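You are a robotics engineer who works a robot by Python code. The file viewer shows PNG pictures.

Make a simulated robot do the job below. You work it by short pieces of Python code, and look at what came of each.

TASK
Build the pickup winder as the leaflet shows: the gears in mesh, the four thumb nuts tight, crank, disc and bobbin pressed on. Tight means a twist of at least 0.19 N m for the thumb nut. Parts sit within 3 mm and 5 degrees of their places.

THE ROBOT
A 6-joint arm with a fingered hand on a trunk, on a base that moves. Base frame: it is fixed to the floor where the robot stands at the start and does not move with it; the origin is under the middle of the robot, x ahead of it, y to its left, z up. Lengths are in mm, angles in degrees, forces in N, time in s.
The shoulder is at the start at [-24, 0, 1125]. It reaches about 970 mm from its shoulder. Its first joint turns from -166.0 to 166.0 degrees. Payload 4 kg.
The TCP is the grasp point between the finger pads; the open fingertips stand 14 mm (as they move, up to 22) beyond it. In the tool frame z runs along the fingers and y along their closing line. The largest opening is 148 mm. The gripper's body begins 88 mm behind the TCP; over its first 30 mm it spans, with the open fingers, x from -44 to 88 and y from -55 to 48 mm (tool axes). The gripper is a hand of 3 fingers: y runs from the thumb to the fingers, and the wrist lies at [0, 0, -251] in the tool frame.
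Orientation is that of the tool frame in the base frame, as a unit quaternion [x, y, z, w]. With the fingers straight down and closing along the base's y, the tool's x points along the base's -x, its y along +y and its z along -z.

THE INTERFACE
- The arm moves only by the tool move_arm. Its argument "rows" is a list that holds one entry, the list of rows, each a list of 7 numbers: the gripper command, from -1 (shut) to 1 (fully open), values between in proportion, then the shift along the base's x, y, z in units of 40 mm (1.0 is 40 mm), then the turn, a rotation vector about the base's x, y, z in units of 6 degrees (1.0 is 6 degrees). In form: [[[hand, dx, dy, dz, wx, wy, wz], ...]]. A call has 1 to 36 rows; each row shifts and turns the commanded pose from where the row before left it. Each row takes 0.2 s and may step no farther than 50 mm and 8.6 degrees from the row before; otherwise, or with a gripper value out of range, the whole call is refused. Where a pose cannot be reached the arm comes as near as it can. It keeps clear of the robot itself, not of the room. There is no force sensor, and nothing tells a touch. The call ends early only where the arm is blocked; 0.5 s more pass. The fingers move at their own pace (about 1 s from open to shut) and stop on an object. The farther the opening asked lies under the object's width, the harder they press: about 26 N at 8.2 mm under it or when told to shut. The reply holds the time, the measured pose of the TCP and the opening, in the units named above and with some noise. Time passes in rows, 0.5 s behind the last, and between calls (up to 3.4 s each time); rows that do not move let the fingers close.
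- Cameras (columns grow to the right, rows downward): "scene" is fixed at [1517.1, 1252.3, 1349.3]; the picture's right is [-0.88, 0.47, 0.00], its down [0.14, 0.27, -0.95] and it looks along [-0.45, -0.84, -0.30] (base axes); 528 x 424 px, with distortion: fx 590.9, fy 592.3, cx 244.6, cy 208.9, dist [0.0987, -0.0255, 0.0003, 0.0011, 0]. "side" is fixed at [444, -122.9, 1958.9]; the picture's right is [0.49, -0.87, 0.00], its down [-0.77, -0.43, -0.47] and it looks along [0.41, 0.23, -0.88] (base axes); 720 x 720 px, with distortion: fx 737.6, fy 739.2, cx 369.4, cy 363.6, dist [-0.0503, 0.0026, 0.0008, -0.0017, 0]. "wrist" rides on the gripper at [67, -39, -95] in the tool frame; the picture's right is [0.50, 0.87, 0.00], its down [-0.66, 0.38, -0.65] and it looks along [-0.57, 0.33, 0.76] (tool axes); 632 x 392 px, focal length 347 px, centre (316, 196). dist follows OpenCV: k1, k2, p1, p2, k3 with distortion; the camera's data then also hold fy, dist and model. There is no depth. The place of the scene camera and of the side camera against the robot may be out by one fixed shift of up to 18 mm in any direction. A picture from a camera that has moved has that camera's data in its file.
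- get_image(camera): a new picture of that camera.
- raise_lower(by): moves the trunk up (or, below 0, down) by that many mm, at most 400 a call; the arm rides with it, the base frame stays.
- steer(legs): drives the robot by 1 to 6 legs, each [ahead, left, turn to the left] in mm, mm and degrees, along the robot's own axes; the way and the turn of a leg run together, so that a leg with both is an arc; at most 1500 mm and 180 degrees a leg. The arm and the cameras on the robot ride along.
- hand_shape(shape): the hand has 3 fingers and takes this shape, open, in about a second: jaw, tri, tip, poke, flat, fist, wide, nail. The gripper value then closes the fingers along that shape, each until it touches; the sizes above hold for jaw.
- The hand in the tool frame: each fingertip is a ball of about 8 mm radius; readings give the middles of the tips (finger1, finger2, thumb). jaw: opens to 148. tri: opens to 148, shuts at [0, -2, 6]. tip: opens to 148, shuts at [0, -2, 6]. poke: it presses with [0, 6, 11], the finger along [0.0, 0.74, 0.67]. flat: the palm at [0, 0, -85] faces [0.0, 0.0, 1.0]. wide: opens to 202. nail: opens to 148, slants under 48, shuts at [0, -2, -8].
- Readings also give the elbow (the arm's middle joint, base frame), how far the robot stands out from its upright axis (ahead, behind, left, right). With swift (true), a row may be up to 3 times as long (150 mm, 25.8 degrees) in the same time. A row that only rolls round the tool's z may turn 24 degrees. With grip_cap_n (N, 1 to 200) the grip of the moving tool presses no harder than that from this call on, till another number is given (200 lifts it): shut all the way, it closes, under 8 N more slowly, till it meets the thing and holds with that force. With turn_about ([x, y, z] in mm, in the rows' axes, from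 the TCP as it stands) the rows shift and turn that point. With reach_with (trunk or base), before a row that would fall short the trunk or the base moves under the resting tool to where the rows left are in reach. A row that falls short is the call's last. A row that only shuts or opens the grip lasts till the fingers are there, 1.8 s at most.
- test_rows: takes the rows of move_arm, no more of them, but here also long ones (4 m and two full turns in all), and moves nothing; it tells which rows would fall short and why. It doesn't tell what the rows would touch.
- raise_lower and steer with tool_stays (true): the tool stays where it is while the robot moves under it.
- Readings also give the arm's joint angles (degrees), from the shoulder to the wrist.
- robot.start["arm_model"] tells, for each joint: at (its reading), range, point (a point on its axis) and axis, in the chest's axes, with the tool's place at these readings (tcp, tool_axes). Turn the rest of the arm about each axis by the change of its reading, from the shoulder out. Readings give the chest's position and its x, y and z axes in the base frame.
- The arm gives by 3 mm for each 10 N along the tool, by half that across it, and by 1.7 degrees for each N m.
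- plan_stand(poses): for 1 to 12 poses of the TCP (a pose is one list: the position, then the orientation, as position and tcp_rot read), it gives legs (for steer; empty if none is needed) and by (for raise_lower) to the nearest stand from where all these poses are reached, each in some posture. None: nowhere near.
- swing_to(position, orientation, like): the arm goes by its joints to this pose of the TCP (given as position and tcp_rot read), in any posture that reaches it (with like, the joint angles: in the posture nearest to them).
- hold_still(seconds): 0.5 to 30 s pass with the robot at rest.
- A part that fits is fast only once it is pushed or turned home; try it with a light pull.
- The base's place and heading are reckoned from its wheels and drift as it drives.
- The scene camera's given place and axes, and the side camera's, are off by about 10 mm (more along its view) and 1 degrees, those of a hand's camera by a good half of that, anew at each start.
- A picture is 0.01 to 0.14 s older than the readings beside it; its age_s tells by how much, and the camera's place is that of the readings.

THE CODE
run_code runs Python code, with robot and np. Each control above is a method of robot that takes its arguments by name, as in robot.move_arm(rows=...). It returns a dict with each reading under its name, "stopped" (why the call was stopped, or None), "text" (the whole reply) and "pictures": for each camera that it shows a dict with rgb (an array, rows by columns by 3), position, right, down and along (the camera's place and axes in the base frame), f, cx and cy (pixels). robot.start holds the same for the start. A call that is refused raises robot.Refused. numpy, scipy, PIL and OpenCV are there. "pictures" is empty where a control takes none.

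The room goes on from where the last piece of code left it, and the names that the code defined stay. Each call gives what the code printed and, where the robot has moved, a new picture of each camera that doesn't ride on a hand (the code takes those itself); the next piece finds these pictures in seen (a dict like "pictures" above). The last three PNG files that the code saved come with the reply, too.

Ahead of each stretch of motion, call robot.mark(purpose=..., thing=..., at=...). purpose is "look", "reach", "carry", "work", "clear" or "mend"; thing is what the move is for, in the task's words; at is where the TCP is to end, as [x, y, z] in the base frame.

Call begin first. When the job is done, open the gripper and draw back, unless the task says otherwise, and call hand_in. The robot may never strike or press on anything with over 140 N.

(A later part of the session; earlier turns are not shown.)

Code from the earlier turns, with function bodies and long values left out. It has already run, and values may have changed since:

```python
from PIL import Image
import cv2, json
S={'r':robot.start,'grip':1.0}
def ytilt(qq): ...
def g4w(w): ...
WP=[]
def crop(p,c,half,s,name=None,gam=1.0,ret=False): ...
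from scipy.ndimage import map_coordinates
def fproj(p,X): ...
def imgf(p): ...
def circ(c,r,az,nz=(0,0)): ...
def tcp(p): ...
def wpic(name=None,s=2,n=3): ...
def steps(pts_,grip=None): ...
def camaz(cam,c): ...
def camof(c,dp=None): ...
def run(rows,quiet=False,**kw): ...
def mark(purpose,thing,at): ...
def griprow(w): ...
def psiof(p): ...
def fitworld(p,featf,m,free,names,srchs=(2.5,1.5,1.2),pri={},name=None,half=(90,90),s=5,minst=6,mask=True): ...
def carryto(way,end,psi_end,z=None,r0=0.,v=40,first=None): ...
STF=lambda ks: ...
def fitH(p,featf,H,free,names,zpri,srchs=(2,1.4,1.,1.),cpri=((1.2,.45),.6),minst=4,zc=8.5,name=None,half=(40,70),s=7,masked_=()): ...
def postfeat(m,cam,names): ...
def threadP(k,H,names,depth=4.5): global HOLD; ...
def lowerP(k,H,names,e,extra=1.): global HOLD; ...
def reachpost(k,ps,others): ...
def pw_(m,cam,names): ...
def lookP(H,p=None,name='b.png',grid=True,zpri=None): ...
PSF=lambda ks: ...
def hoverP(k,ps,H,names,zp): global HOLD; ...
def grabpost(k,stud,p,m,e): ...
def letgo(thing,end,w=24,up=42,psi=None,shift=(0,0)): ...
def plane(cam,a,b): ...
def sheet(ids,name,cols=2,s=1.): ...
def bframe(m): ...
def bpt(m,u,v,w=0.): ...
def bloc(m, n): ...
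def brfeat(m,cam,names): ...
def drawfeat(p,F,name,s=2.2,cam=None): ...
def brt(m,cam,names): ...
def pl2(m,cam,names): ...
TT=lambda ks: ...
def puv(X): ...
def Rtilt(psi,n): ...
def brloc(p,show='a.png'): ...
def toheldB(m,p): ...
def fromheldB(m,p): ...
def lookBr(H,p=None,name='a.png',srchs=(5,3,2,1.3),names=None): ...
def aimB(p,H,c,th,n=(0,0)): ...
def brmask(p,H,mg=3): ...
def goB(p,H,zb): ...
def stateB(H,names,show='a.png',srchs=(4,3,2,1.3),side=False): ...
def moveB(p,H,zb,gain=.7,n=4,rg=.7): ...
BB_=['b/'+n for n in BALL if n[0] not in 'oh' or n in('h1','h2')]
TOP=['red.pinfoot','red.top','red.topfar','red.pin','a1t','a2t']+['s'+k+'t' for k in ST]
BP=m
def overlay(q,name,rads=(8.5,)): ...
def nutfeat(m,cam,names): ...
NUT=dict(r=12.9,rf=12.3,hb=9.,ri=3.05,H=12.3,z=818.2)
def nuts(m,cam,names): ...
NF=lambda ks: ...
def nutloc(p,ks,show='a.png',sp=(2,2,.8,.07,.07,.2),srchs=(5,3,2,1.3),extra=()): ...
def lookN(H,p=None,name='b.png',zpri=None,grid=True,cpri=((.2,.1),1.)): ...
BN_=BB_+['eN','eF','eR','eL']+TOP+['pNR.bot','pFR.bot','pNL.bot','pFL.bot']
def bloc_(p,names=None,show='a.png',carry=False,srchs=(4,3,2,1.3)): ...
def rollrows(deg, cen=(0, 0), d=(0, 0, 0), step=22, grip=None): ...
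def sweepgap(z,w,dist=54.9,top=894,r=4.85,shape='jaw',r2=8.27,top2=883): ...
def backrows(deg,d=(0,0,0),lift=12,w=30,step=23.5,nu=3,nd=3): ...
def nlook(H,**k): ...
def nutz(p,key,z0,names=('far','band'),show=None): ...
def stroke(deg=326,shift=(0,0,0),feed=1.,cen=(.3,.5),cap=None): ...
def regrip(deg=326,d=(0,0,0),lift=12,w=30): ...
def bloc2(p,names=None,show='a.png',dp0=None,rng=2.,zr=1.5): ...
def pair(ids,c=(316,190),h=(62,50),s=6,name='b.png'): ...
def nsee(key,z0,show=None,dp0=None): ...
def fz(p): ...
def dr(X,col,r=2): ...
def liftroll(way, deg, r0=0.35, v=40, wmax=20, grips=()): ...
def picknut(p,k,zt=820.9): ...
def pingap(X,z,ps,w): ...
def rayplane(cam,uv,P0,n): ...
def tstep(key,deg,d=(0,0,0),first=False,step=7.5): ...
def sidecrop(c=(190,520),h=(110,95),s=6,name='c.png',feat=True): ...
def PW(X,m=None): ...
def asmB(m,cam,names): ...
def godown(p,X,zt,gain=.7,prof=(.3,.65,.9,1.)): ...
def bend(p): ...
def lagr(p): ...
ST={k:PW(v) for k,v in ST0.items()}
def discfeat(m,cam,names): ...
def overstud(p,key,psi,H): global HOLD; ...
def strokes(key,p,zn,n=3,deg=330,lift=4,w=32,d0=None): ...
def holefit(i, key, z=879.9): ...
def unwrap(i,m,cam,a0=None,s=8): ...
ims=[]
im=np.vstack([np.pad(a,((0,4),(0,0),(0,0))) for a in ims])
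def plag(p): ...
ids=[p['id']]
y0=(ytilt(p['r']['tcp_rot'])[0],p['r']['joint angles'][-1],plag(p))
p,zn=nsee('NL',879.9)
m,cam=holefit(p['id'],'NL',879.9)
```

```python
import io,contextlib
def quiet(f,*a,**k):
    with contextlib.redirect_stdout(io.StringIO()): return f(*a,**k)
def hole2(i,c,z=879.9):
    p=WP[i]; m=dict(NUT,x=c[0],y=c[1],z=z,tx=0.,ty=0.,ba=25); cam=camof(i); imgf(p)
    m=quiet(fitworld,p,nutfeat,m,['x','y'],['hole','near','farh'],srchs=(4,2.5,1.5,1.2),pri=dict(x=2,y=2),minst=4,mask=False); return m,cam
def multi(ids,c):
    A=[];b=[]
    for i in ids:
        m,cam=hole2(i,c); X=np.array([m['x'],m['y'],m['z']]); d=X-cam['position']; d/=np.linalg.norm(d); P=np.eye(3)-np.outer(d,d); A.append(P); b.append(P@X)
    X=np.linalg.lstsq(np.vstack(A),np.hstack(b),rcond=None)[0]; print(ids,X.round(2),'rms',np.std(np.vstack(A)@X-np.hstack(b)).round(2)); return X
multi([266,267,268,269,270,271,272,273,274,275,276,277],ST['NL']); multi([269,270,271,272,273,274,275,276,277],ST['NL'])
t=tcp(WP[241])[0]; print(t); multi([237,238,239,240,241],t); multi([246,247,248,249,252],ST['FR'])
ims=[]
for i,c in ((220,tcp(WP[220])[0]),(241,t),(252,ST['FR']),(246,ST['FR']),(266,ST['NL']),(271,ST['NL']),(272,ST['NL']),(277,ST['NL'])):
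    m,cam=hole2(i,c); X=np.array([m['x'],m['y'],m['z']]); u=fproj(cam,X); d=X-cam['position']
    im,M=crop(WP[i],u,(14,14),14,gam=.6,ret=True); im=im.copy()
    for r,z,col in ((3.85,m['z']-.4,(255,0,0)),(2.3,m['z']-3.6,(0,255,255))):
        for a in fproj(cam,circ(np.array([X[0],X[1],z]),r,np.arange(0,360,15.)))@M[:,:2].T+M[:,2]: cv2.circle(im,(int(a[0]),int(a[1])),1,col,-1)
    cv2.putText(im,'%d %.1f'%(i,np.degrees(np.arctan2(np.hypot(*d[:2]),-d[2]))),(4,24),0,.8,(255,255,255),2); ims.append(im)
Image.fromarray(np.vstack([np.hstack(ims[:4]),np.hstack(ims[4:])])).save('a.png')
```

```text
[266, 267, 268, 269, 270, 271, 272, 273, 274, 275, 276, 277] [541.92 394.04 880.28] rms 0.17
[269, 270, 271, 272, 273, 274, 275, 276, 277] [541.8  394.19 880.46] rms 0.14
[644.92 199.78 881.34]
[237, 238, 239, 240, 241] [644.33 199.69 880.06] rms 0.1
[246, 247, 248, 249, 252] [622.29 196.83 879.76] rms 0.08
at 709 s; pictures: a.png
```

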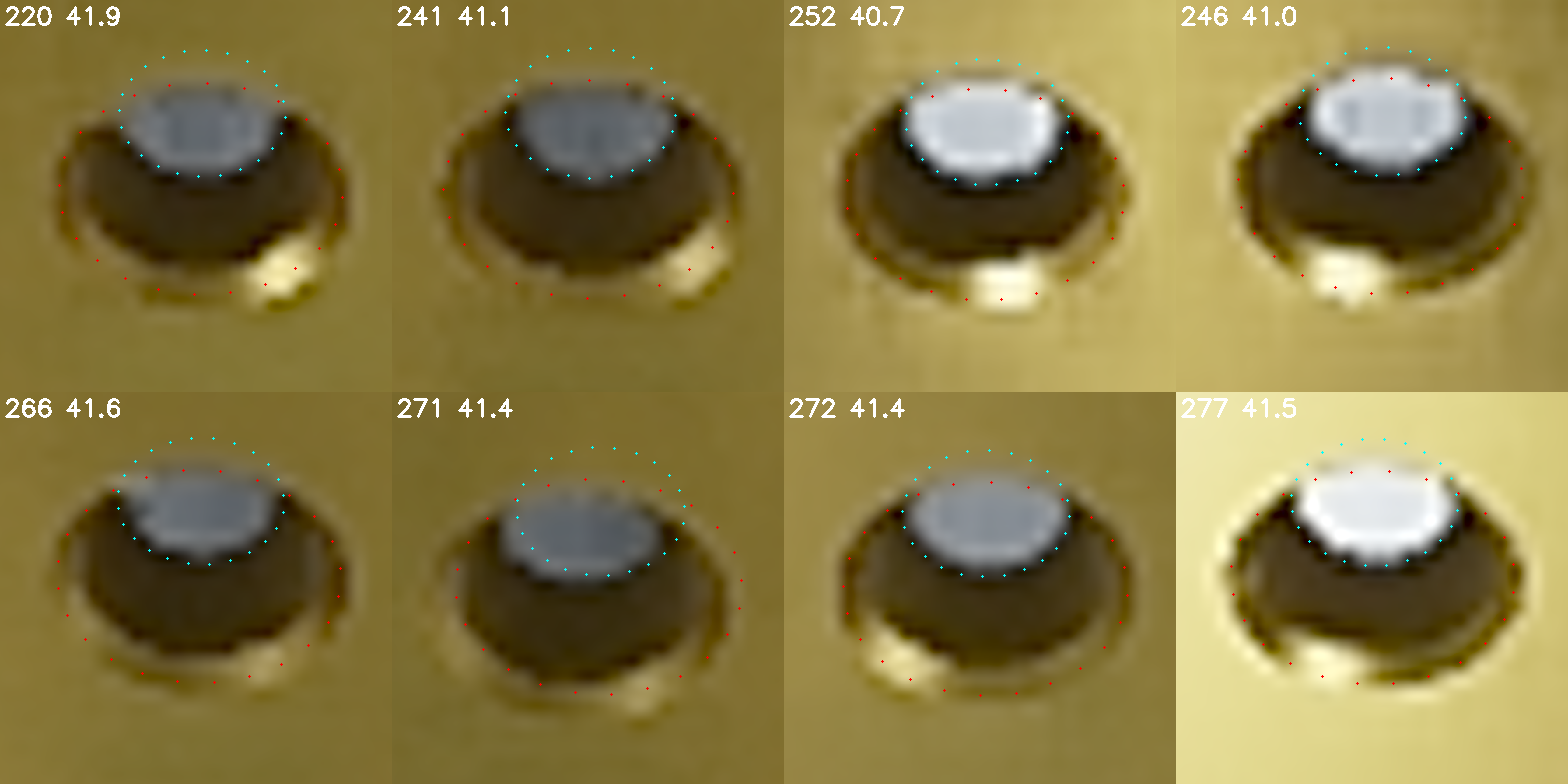

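```python
print(BP); print(BN_); print(BB_); print(TOP)
ims=[]
for i,z in ((261,883),(262,882),(263,881),(264,880.3),(265,880.3),(267,880.3),(268,880.3),(270,880.3)):
    m,cam=hole2(i,ST['NL'],z); X=np.array([m['x'],m['y'],m['z']]); u=fproj(cam,X); d=X-cam['position']
    im,M=crop(WP[i],u,(14,14),14,gam=.6,ret=True); im=im.copy()
    cv2.putText(im,'%d %.1f'%(i,np.degrees(np.arctan2(np.hypot(*d[:2]),-d[2]))),(4,24),0,.8,(255,255,255),2); ims.append(im)
ims2=[]
for i,z in ((230,883),(231,882),(232,881),(233,880.3),(234,880.3),(236,880.),(238,880.),(240,880.)):
    m,cam=hole2(i,[644.4,199.7],z); X=np.array([m['x'],m['y'],m['z']]); u=fproj(cam,X); d=X-cam['position']
    im,M=crop(WP[i],u,(14,14),14,gam=.6,ret=True); im=im.copy()
    cv2.putText(im,'%d %.1f'%(i,np.degrees(np.arctan2(np.hypot(*d[:2]),-d[2]))),(4,24),0,.8,(255,255,255),2); ims2.append(im)
Image.fromarray(np.vstack([np.hstack(ims[:4]),np.hstack(ims[4:]),np.hstack(ims2[:4]),np.hstack(ims2[4:])])).save('a.png')
```

```text
{'x': np.float64(594.5396388422104), 'y': np.float64(293.10822941296806), 'z': np.float64(866.8831436174403), 'tx': np.float64(0.000664248895113309), 'ty': np.float64(0.0014299267624104759), 'th': np.float64(94.51037515239418), 'hu': np.float64(20.996251699610077), 'su': np.float64(97.38904183114501), 'sv': np.float64(42.86656012230759), 'ju': np.float64(69.50771193684395), 'w': np.float64(19.029340449089712), 'aw': np.float64(11.88033115142732), 't': np.float64(5.693038258823868), 'rN': np.float64(9.162231298728072), 'rF': np.float64(8.104657163686614), 'r1': np.float64(4.503623372236532), 'rh': np.float64(3.530811058292335), 'held': 2}
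['b/h1', 'b/h2', 'b/sR', 'b/sL', 'b/eNR', 'b/eNL', 'b/eFR', 'b/eFL', 'b/iNR', 'b/iNL', 'b/iFR', 'b/iFL', 'b/xNR', 'b/xNL', 'b/xFR', 'b/xFL', 'b/sR_', 'b/sL_', 'b/eNR_', 'b/eNL_', 'b/eFR_', 'b/eFL_', 'b/iNR_', 'b/iNL_', 'b/iFR_', 'b/iFL_', 'b/xNR_', 'b/xNL_', 'b/xFR_', 'b/xFL_', 'eN', 'eF', 'eR', 'eL', 'red.pinfoot', 'red.top', 'red.topfar', 'red.pin', 'a1t', 'a2t', 'sNRt', 'sFRt', 'sNLt', 'sFLt', 'pNR.bot', 'pFR.bot', 'pNL.bot', 'pFL.bot']
['b/h1', 'b/h2', 'b/sR', 'b/sL', 'b/eNR', 'b/eNL', 'b/eFR', 'b/eFL', 'b/iNR', 'b/iNL', 'b/iFR', 'b/iFL', 'b/xNR', 'b/xNL', 'b/xFR', 'b/xFL', 'b/sR_', 'b/sL_', 'b/eNR_', 'b/eNL_', 'b/eFR_', 'b/eFL_', 'b/iNR_', 'b/iNL_', 'b/iFR_', 'b/iFL_', 'b/xNR_', 'b/xNL_', 'b/xFR_', 'b/xFL_']
['red.pinfoot', 'red.top', 'red.topfar', 'red.pin', 'a1t', 'a2t', 'sNRt', 'sFRt', 'sNLt', 'sFLt']
at 709 s; pictures: a.png
```

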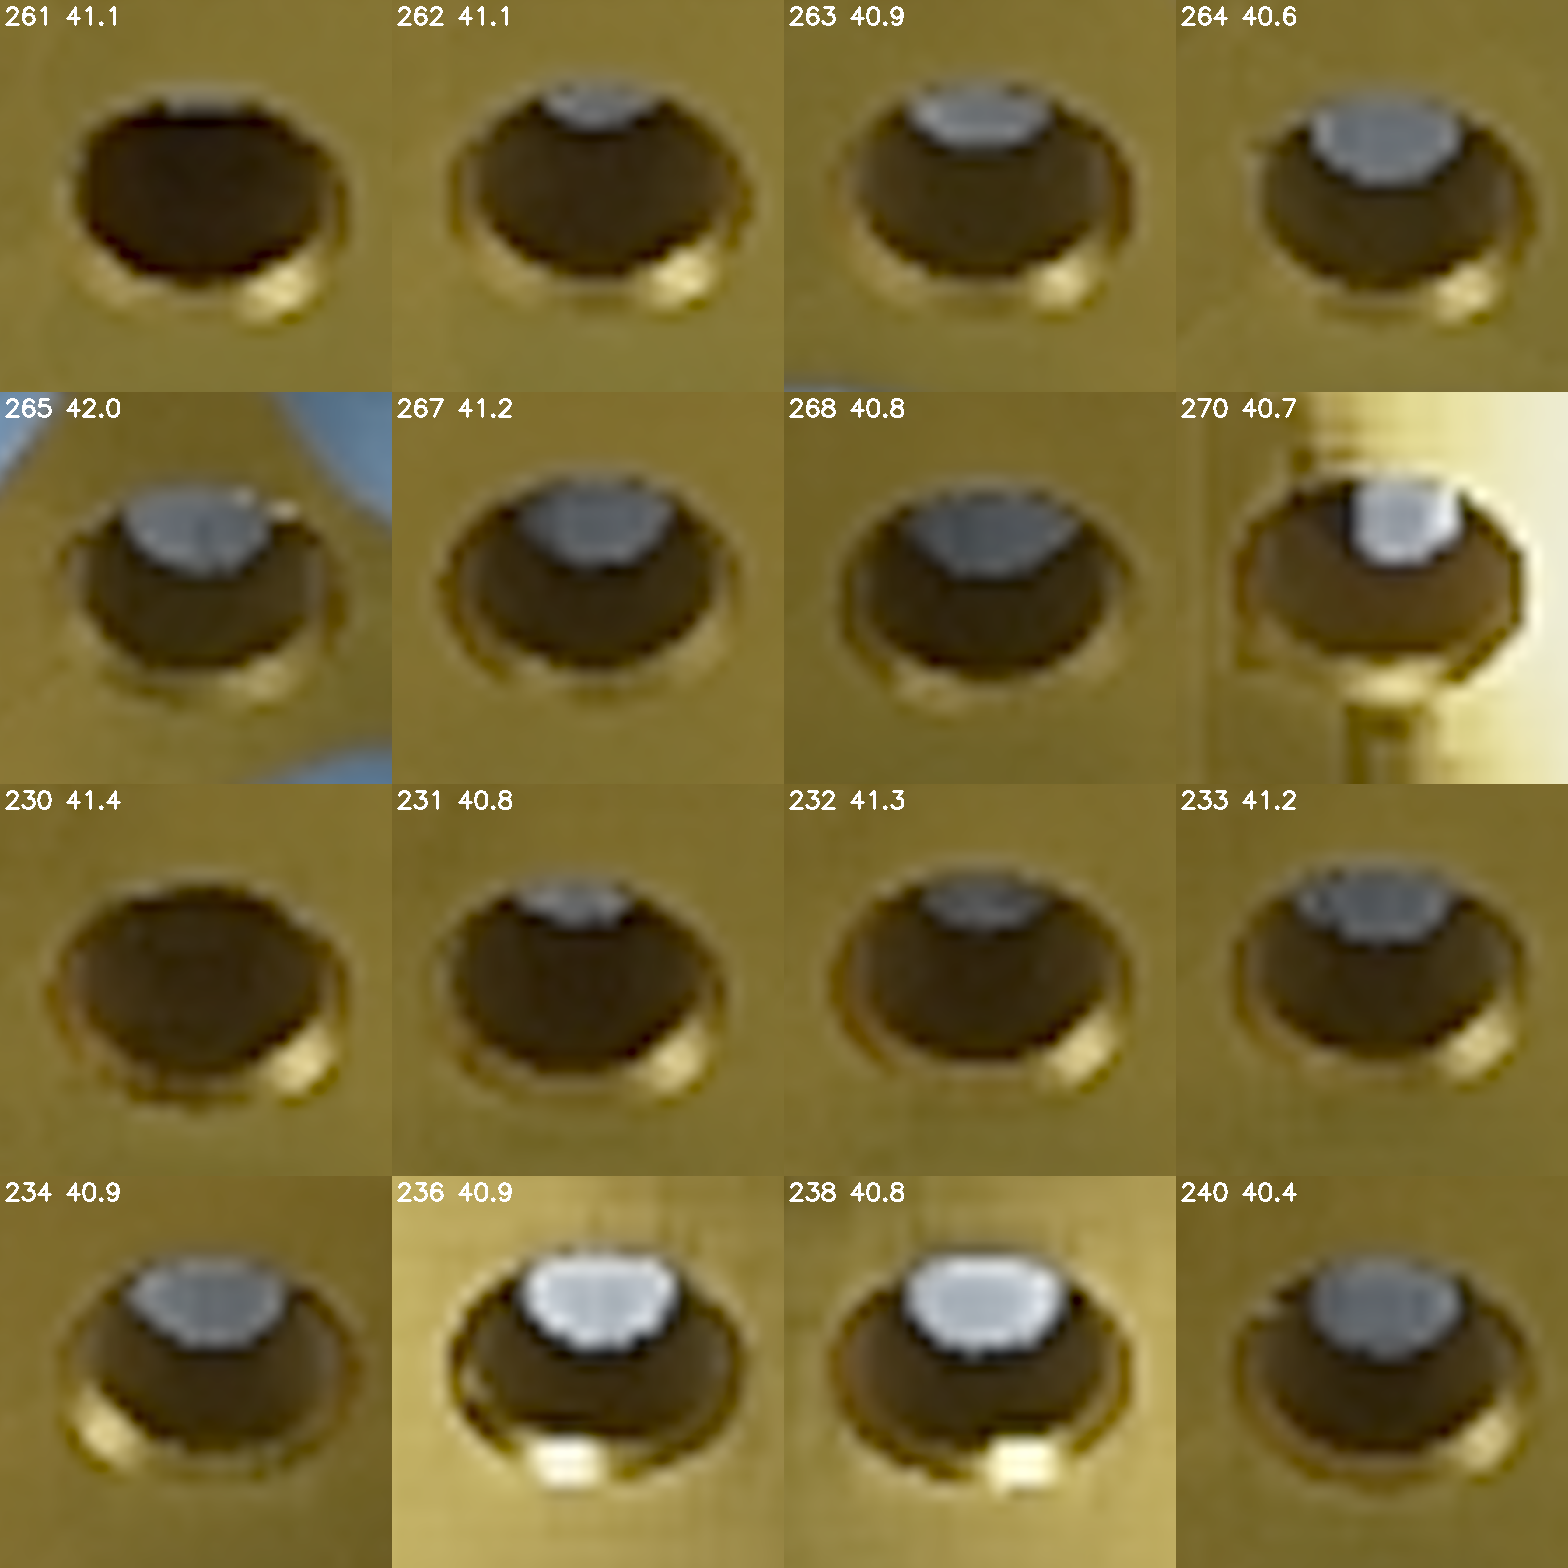

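```python
ims=[]
def unw2(i,c,z=879.9,rot=0.):
    m,cam=hole2(i,c,z); im=unwrap(i,m,cam); f=np.array(WP[i]['r']['fingertips'])
    cv2.putText(im,'psi %.2f'%psiof(WP[i]),(2,45),0,.55,(255,255,0),2); return im
for i in range(211,221): ims.append(unw2(i,tcp(WP[220])[0]))
a=np.vstack([np.pad(a,((0,4),(0,0),(0,0))) for a in ims]); ims=[]
for i in range(234,244): ims.append(unw2(i,[644.4,199.7]))
b=np.vstack([np.pad(a,((0,4),(0,0),(0,0))) for a in ims]); ims=[]
for i in list(range(246,253))+[274,276,277]: ims.append(unw2(i,ST['FR'] if i<260 else ST['NL']))
c=np.vstack([np.pad(a,((0,4),(0,0),(0,0))) for a in ims])
for n,x in (('a',a),('b',b),('c',c)): Image.fromarray(cv2.resize(x,None,fx=1.4,fy=1.2)).save(n+'.png')
for i in range(208,221):
    r=WP[i]['r']; f=np.array(r['fingertips']); 
    print(i,'t %.1f'%r['time_s'],'pos',r['position'],'yaw %.2f'%ytilt(r['tcp_rot'])[0],'j',r['joint angles'][-1],'w',r['width'],'az',np.degrees(np.arctan2(f[:,1],f[:,0])).round(0),'R',np.hypot(f[:,0],f[:,1]).round(1))
```

```text
208 t 541.3 pos [594.6, 178.3, 882.3] yaw -115.89 j 73.1 w 22.6 az [ 26. 142. -91.] R [15.7 15.6 14.7]
209 t 541.9 pos [595.3, 179.3, 882.0] yaw -123.13 j 80.3 w 21.4 az [ 28. 148. -91.] R [15.6 15.2 14.7]
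210 t 543.1 pos [594.9, 179.5, 881.8] yaw -142.19 j 99.3 w 21.4 az [ 30. 144. -91.] R [16.1 15.3 14.7]
211 t 544.2 pos [594.4, 179.6, 881.7] yaw -142.55 j 99.6 w 31.0 az [ 32. 144. -89.] R [21.3 20.  18.3]
212 t 544.2 pos [594.4, 179.6, 881.7] yaw -142.55 j 99.6 w 31.0 az [ 32. 144. -89.] R [21.3 20.  18.3]
213 t 545.1 pos [594.4, 179.4, 881.7] yaw -142.55 j 99.6 w 40.1 az [ 31. 150. -90.] R [27.9 28.  26.9]
214 t 546.0 pos [595.7, 179.2, 882.6] yaw -142.55 j 99.5 w 22.9 az [ 31. 150. -91.] R [19.6 18.  19.8]
215 t 546.9 pos [595.5, 178.5, 882.1] yaw -150.09 j 106.8 w 20.9 az [ 26. 138. -90.] R [15.6 15.9 15.3]
216 t 547.8 pos [595.3, 178.6, 882.2] yaw -157.38 j 113.9 w 21.0 az [ 22. 144. -89.] R [15.2 15.7 16.1]
217 t 548.5 pos [595.0, 179.0, 882.2] yaw -164.60 j 121.0 w 20.9 az [ 20. 138. -89.] R [16.4 15.1 15.6]
218 t 549.4 pos [595.0, 179.6, 881.3] yaw -172.20 j 128.9 w 20.3 az [ 17. 136. -89.] R [15.9 15.  15.6]
219 t 550.9 pos [597.1, 178.7, 882.1] yaw 165.30 j 150.8 w 21.0 az [ 21. 136. -89.] R [13.  17.  15.6]
220 t 552.1 pos [594.9, 179.2, 883.5] yaw 164.83 j 151.5 w 42.4 az [ 29. 151. -90.] R [29.  29.1 27.4]
at 709 s; pictures: a.png, b.png, c.png
```

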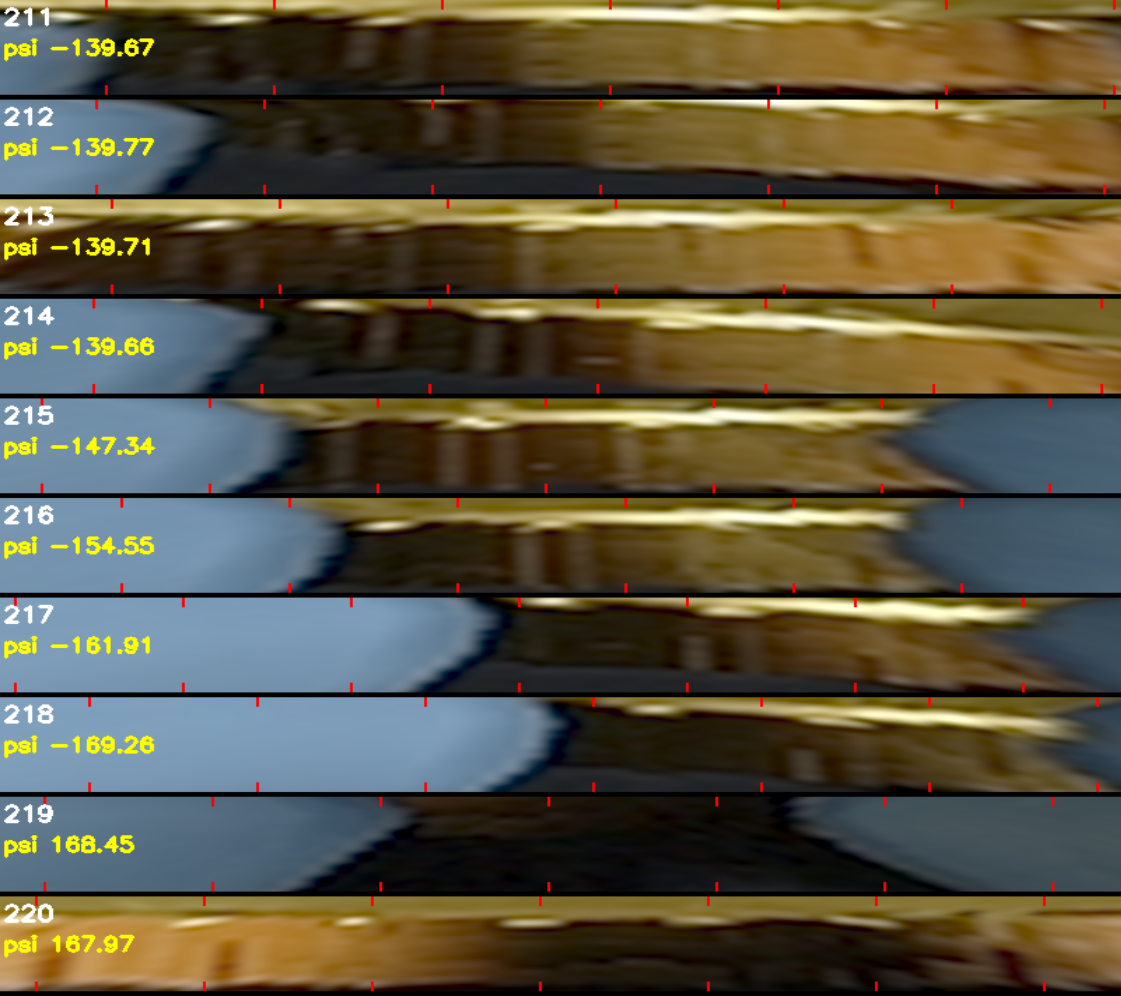

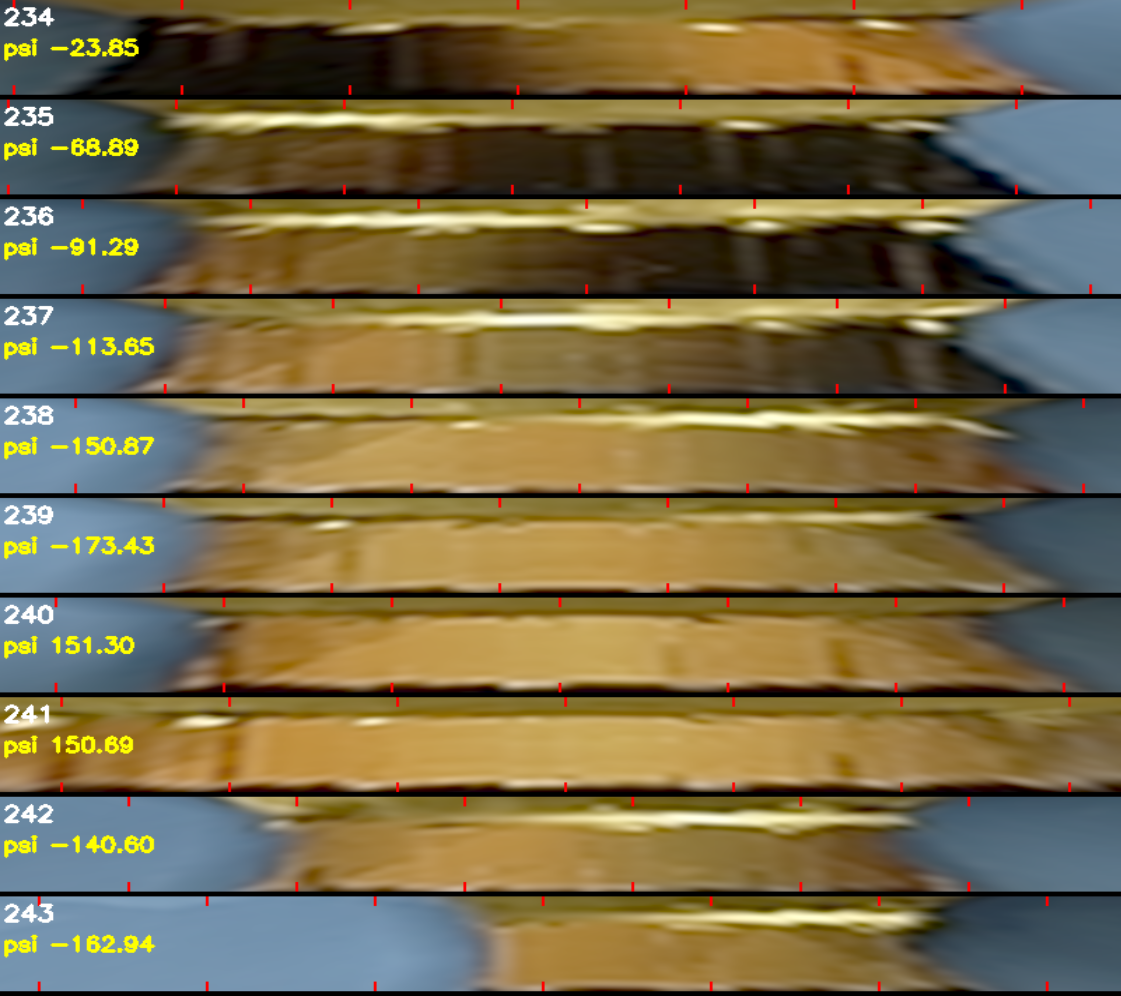

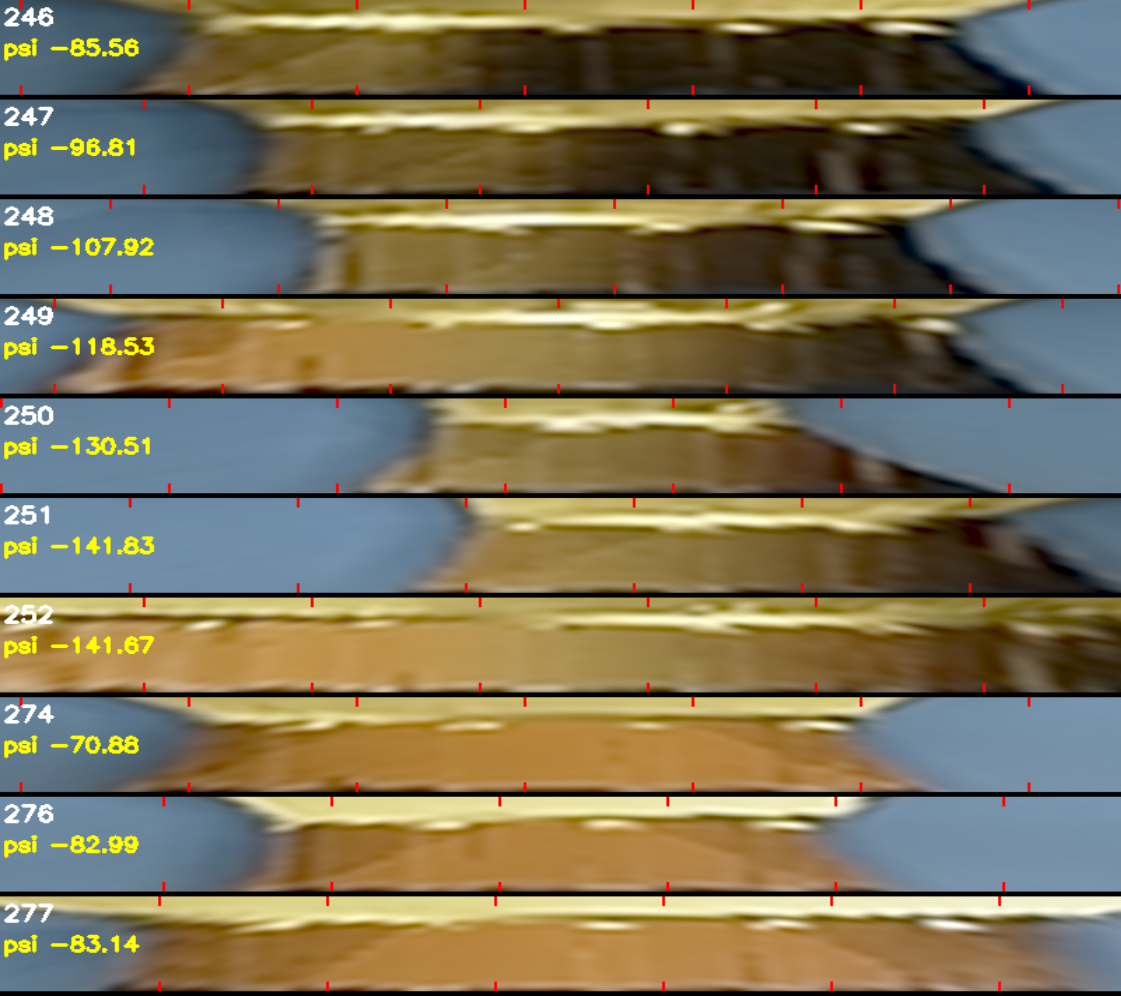

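```python
run(steps([S['cp']+[1.05,-1.5,-.3]],grip=g4w(35))+griprow(35)); p,zn=nsee('NL',880.2); fz(p)
m,cam=hole2(p['id'],ST['NL'],880.3); print('tcp-nut',tcp(p)[0]-[m['x'],m['y'],880.3],m['x'],m['y']); pair([277,p['id']],h=(45,42),s=9)
```

```text
t 710.0 pos [591.5, 378.7, 882.8] yaw/tilt [-86.35  -0.08   0.08] w 34.8 j [-3.2, 52.2, 0.0, 61.8, -0.5, 58.5, 51.8] base [229.1, -140.5, 52.2]  
pic 278 tcp [542.22 393.45 881.87] cmd [542.47 395.25 882.09]
278 n 297 med 0.18 dp [-0.7   0.97  1.45  0.27 -0.    0.  ]
fit {'x': 541.64, 'y': 394.61, 'z': 881.04} n 28 med 0.15
nut top 881.04 tcp-stud [-0.25  0.18  1.95] offs [-1.02 -0.42  0.89] psi lag -0.15 cmd psi -83.0 [[20.6, 13.5, 5.7], [-22.0, 13.3, 5.5], [-1.0, -25.0, 5.8]]
finger az [33.2, 148.8, -92.3] R [24.6, 25.7, 25.0] lag by reading -0.16
tcp-nut [-0.59  0.84  2.69] 542.0410563325092 394.00007356581256
at 710 s; pictures: scene, side, a.png, b.png
```

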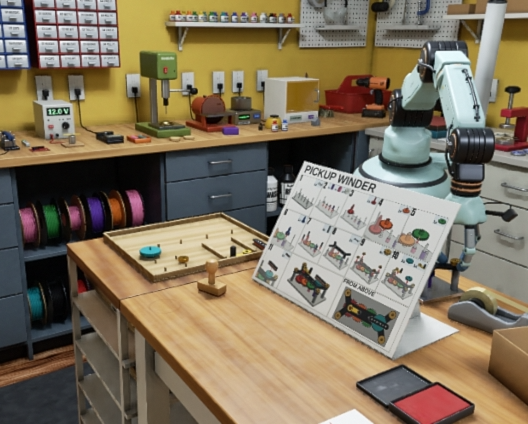

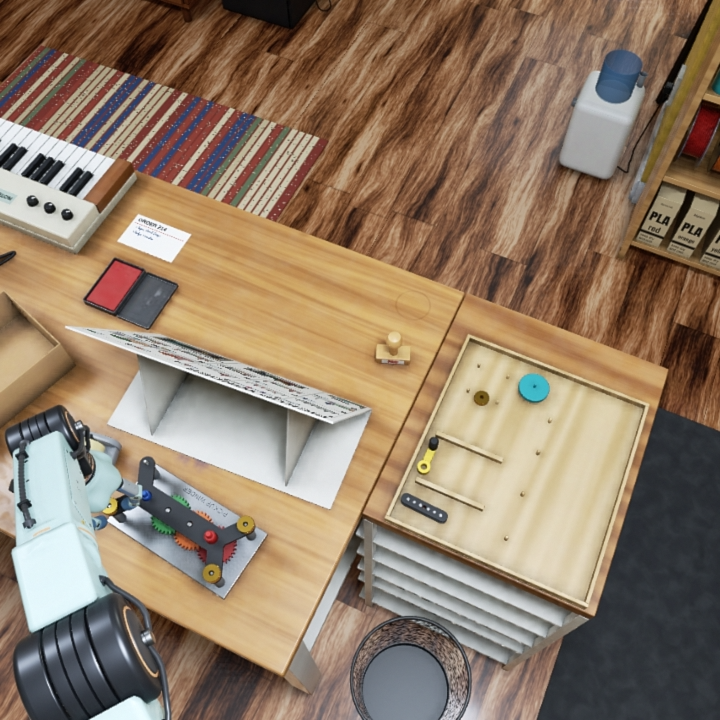

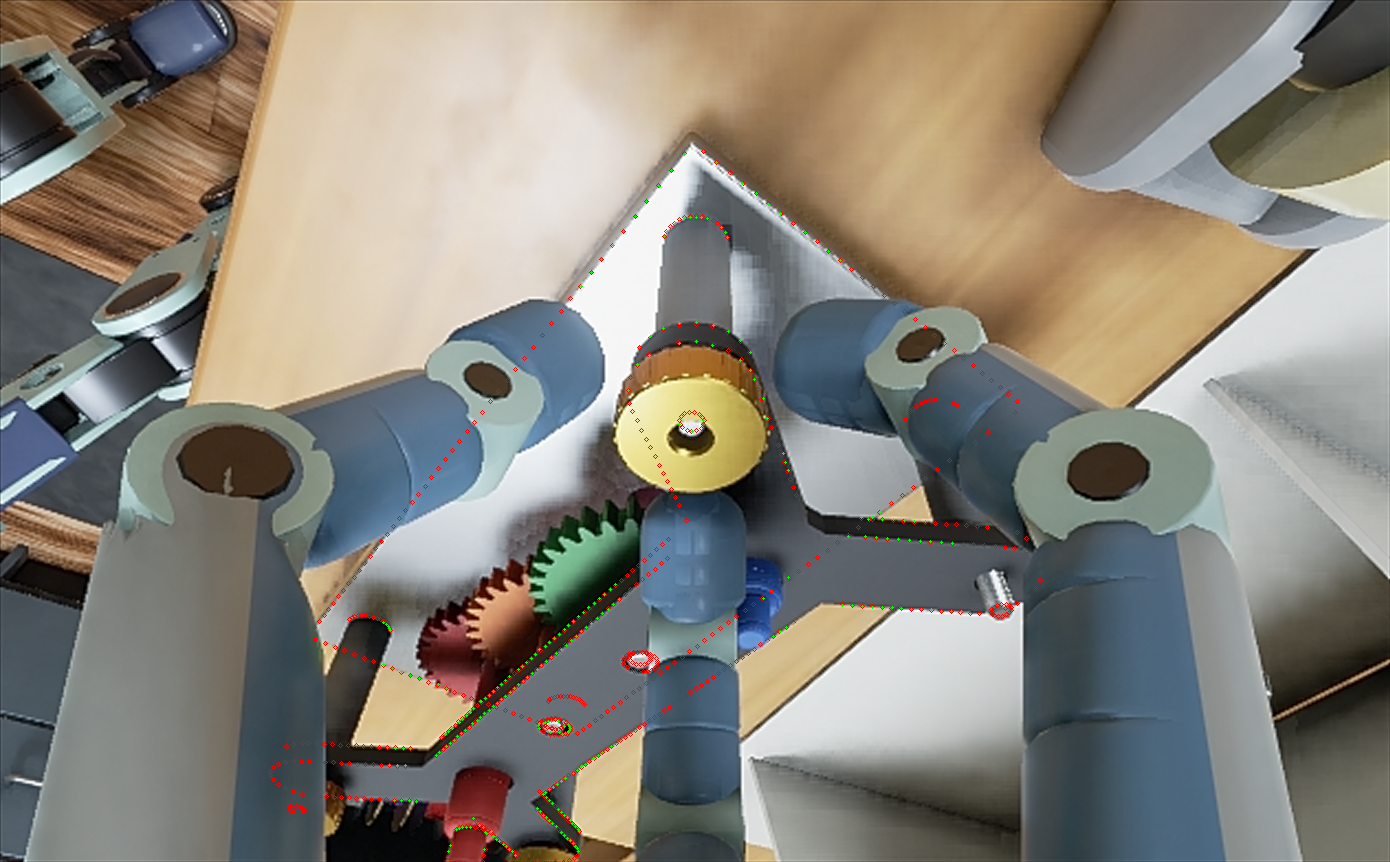

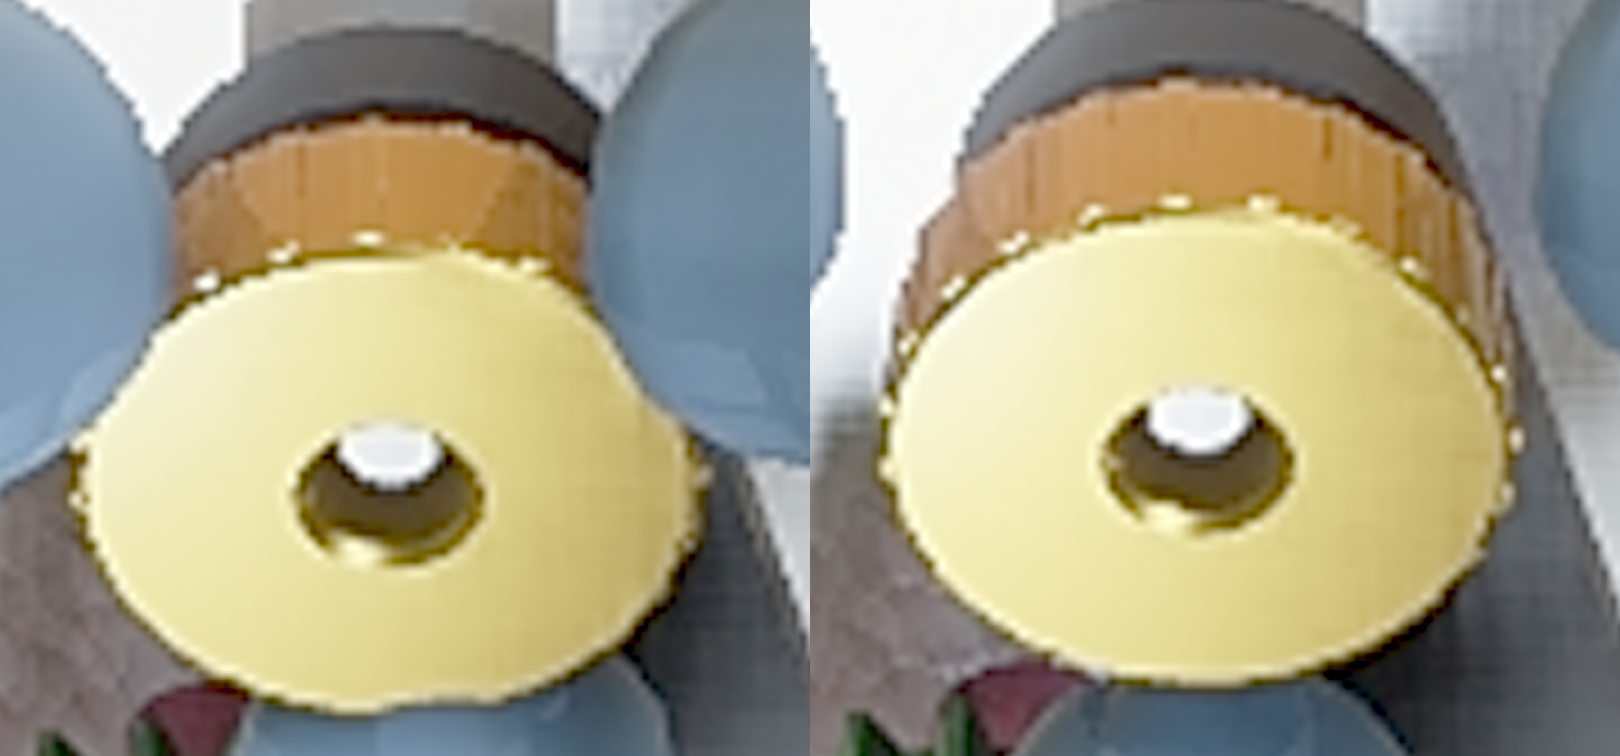

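```python
mark('work','thumb nut',ST['NL']+[0,0,6])
run(griprow(14),grip_cap_n=24); p=wpic(); quiet(bloc2,p,show=None); fz(p); print(p['r']['width'],'plag %.2f'%plag(p)); ids=[p['id']]
def okgrip(p,b=14): 
    f=p['r']['fingertips']; a=[np.degrees(np.arctan2(q[1],q[0]))%360 for q in f]
    return max(abs(30-a[0]),abs(150-a[1]))<b and p['r']['width']>19 and min(np.hypot(q[0],q[1]) for q in f)>12.5
for k in range(3):
    if not okgrip(p): break
    p=tstep('NL',7.5,step=7.5); ids.append(p['id']); print('   w',p['r']['width'],'yaw',ytilt(p['r']['tcp_rot'])[0],'pos',p['r']['position'])
    if plag(p)>.35: break
pair(ids,h=(45,42),s=9)
```

```text
t 711.3 pos [591.9, 379.1, 881.6] yaw/tilt [-86.51  -0.16  -0.  ] w 23.6 j [-3.2, 52.2, 0.0, 61.9, -0.4, 58.4, 51.9] base [229.1, -140.5, 52.2]  
pic 279 tcp [542.22 393.36 880.73] cmd [542.47 395.25 882.09]
finger az [39.5, 152.5, -88.0] R [17.0, 17.4, 17.0] lag by reading -0.32
23.6 plag -0.23
pic 280 tcp [542.2  393.46 880.89] cmd [542.51 395.28 882.09]
280 n 206 med 0.18 dp [-0.66  0.65  1.01  0.24 -0.02  0.05]
  j7 59.0 tcp-stud [-0.12 -0.15  1.89] pic lag 0.23 finger az [28.0, 142.8, -88.0] R [18.3, 15.7, 17.0] lag by reading 0.20
   w 23.4 yaw -93.49 pos [592.1, 378.9, 881.5]
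pic 281 tcp [542.34 393.49 880.9 ] cmd [542.55 395.3  882.09]
281 n 216 med 0.19 dp [-0.51  0.87  0.79  0.14  0.   -0.07]
  j7 66.8 tcp-stud [-0.03 -0.14  1.8 ] pic lag -0.21 finger az [19.3, 138.5, -88.0] R [18.1, 16.0, 17.0] lag by reading -0.01
   w 23.1 yaw -101.2 pos [592.0, 378.6, 881.4]
pic 282 tcp [541.79 393.02 880.54] cmd [542.6  395.32 882.09]
282 n 209 med 0.23 dp [-0.23  1.45  0.92  0.13  0.01 -0.05]
  j7 73.7 tcp-stud [-0.33 -0.01  1.57] pic lag 0.36 finger az [19.3, 136.8, -90.3] R [18.1, 15.9, 17.0] lag by reading 0.30
   w 23.1 yaw -108.39 pos [591.6, 378.6, 881.4]
at 713 s; pictures: scene, side, b.png
```

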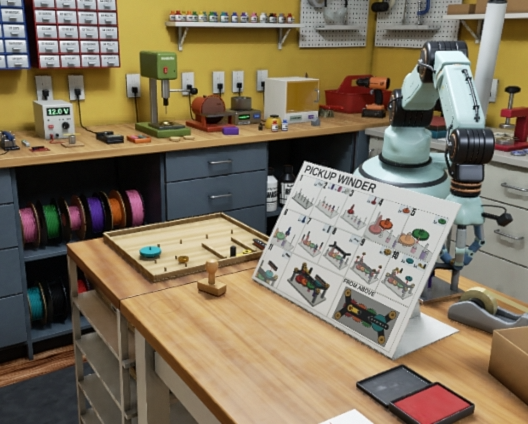

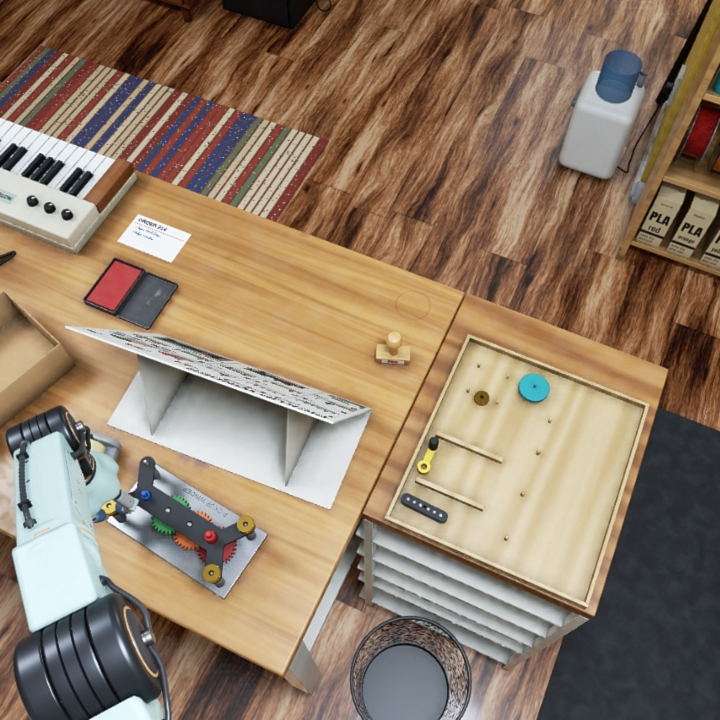

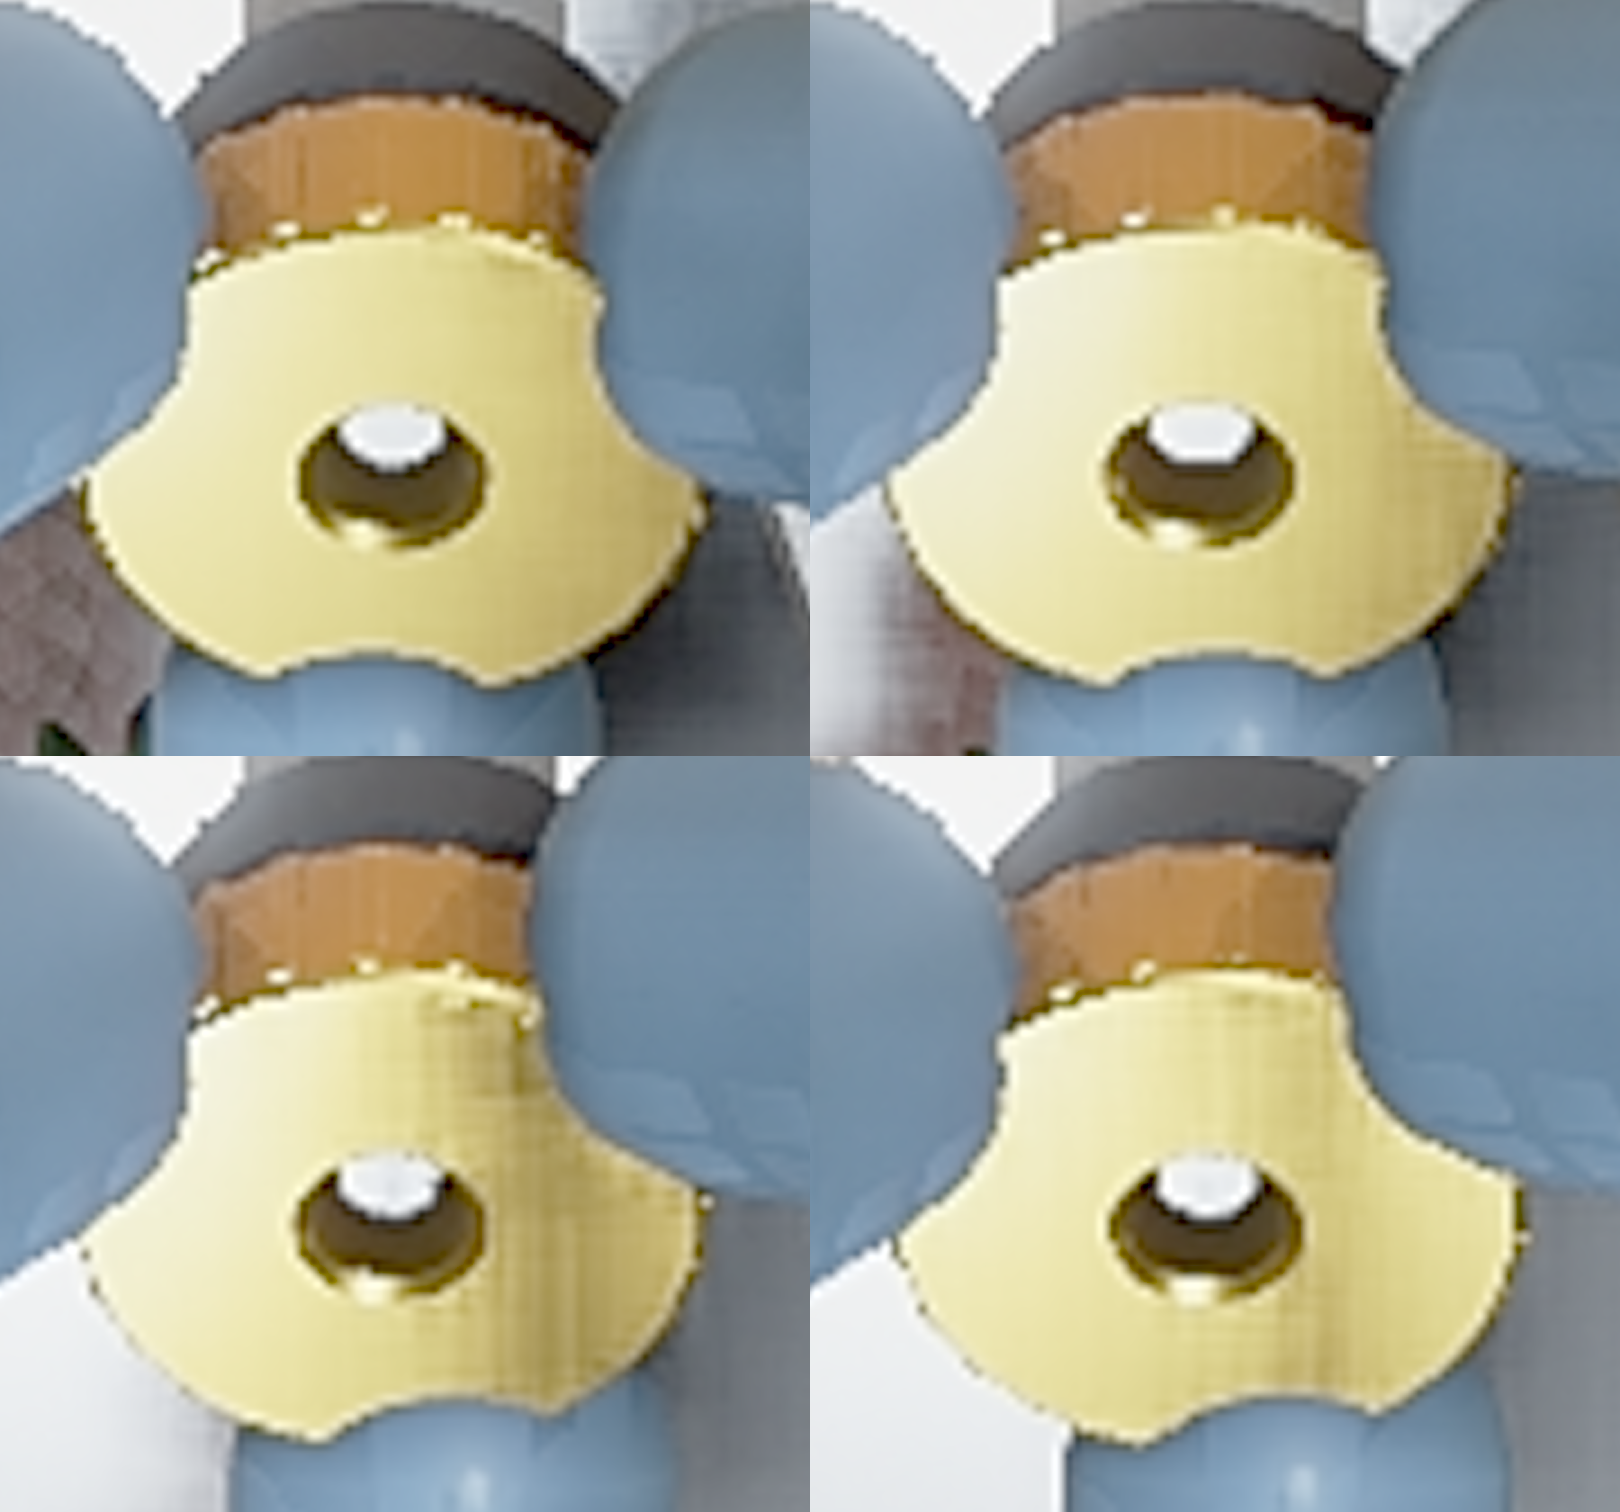

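```python
ids=[p['id']]
run(griprow(8),grip_cap_n=200); p=wpic(); quiet(bloc2,p,show=None); fz(p); print(p['r']['width'],'plag %.2f'%plag(p)); ids.append(p['id'])
for k in range(2):
    if not okgrip(p,17): break
    p=tstep('NL',6,step=6); ids.append(p['id']); print('   w',p['r']['width'],'yaw',ytilt(p['r']['tcp_rot'])[0],'pos',p['r']['position'])
    if plag(p)>.5: break
pair(ids,h=(45,42),s=9)
```

```text
t 713.5 pos [591.7, 378.6, 881.4] yaw/tilt [-108.23   -0.16    0.03] w 23.0 j [-3.2, 52.2, 0.0, 62.0, -0.4, 58.4, 73.5] base [229.2, -140.5, 52.2]  
pic 283 tcp [541.97 393.38 880.38] cmd [542.6  395.32 882.09]
finger az [19.3, 137.0, -90.3] R [18.1, 16.3, 17.0] lag by reading 0.46
23.0 plag 0.50
pic 284 tcp [541.88 393.74 880.77] cmd [542.63 395.33 882.09]
284 n 280 med 0.23 dp [-0.08  1.12  0.3   0.02  0.05 -0.12]
  j7 79.5 tcp-stud [-0.22  0.2   1.34] pic lag 0.42 finger az [20.3, 137.0, -90.3] R [17.3, 16.3, 17.0] lag by reading 0.45
   w 23.0 yaw -114.24 pos [591.6, 379.0, 881.4]
pic 285 tcp [542.23 394.08 880.8 ] cmd [542.67 395.34 882.09]
285 n 254 med 0.24 dp [ 0.27  1.03  0.93  0.09  0.12 -0.09]
  j7 85.2 tcp-stud [0.4  0.59 1.91] pic lag 0.73 finger az [30.4, 152.7, -88.0] R [17.6, 16.5, 17.3] lag by reading 0.69
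   w 23.3 yaw -120.0 pos [592.0, 379.3, 881.8]
at 716 s; pictures: scene, side, b.png
```

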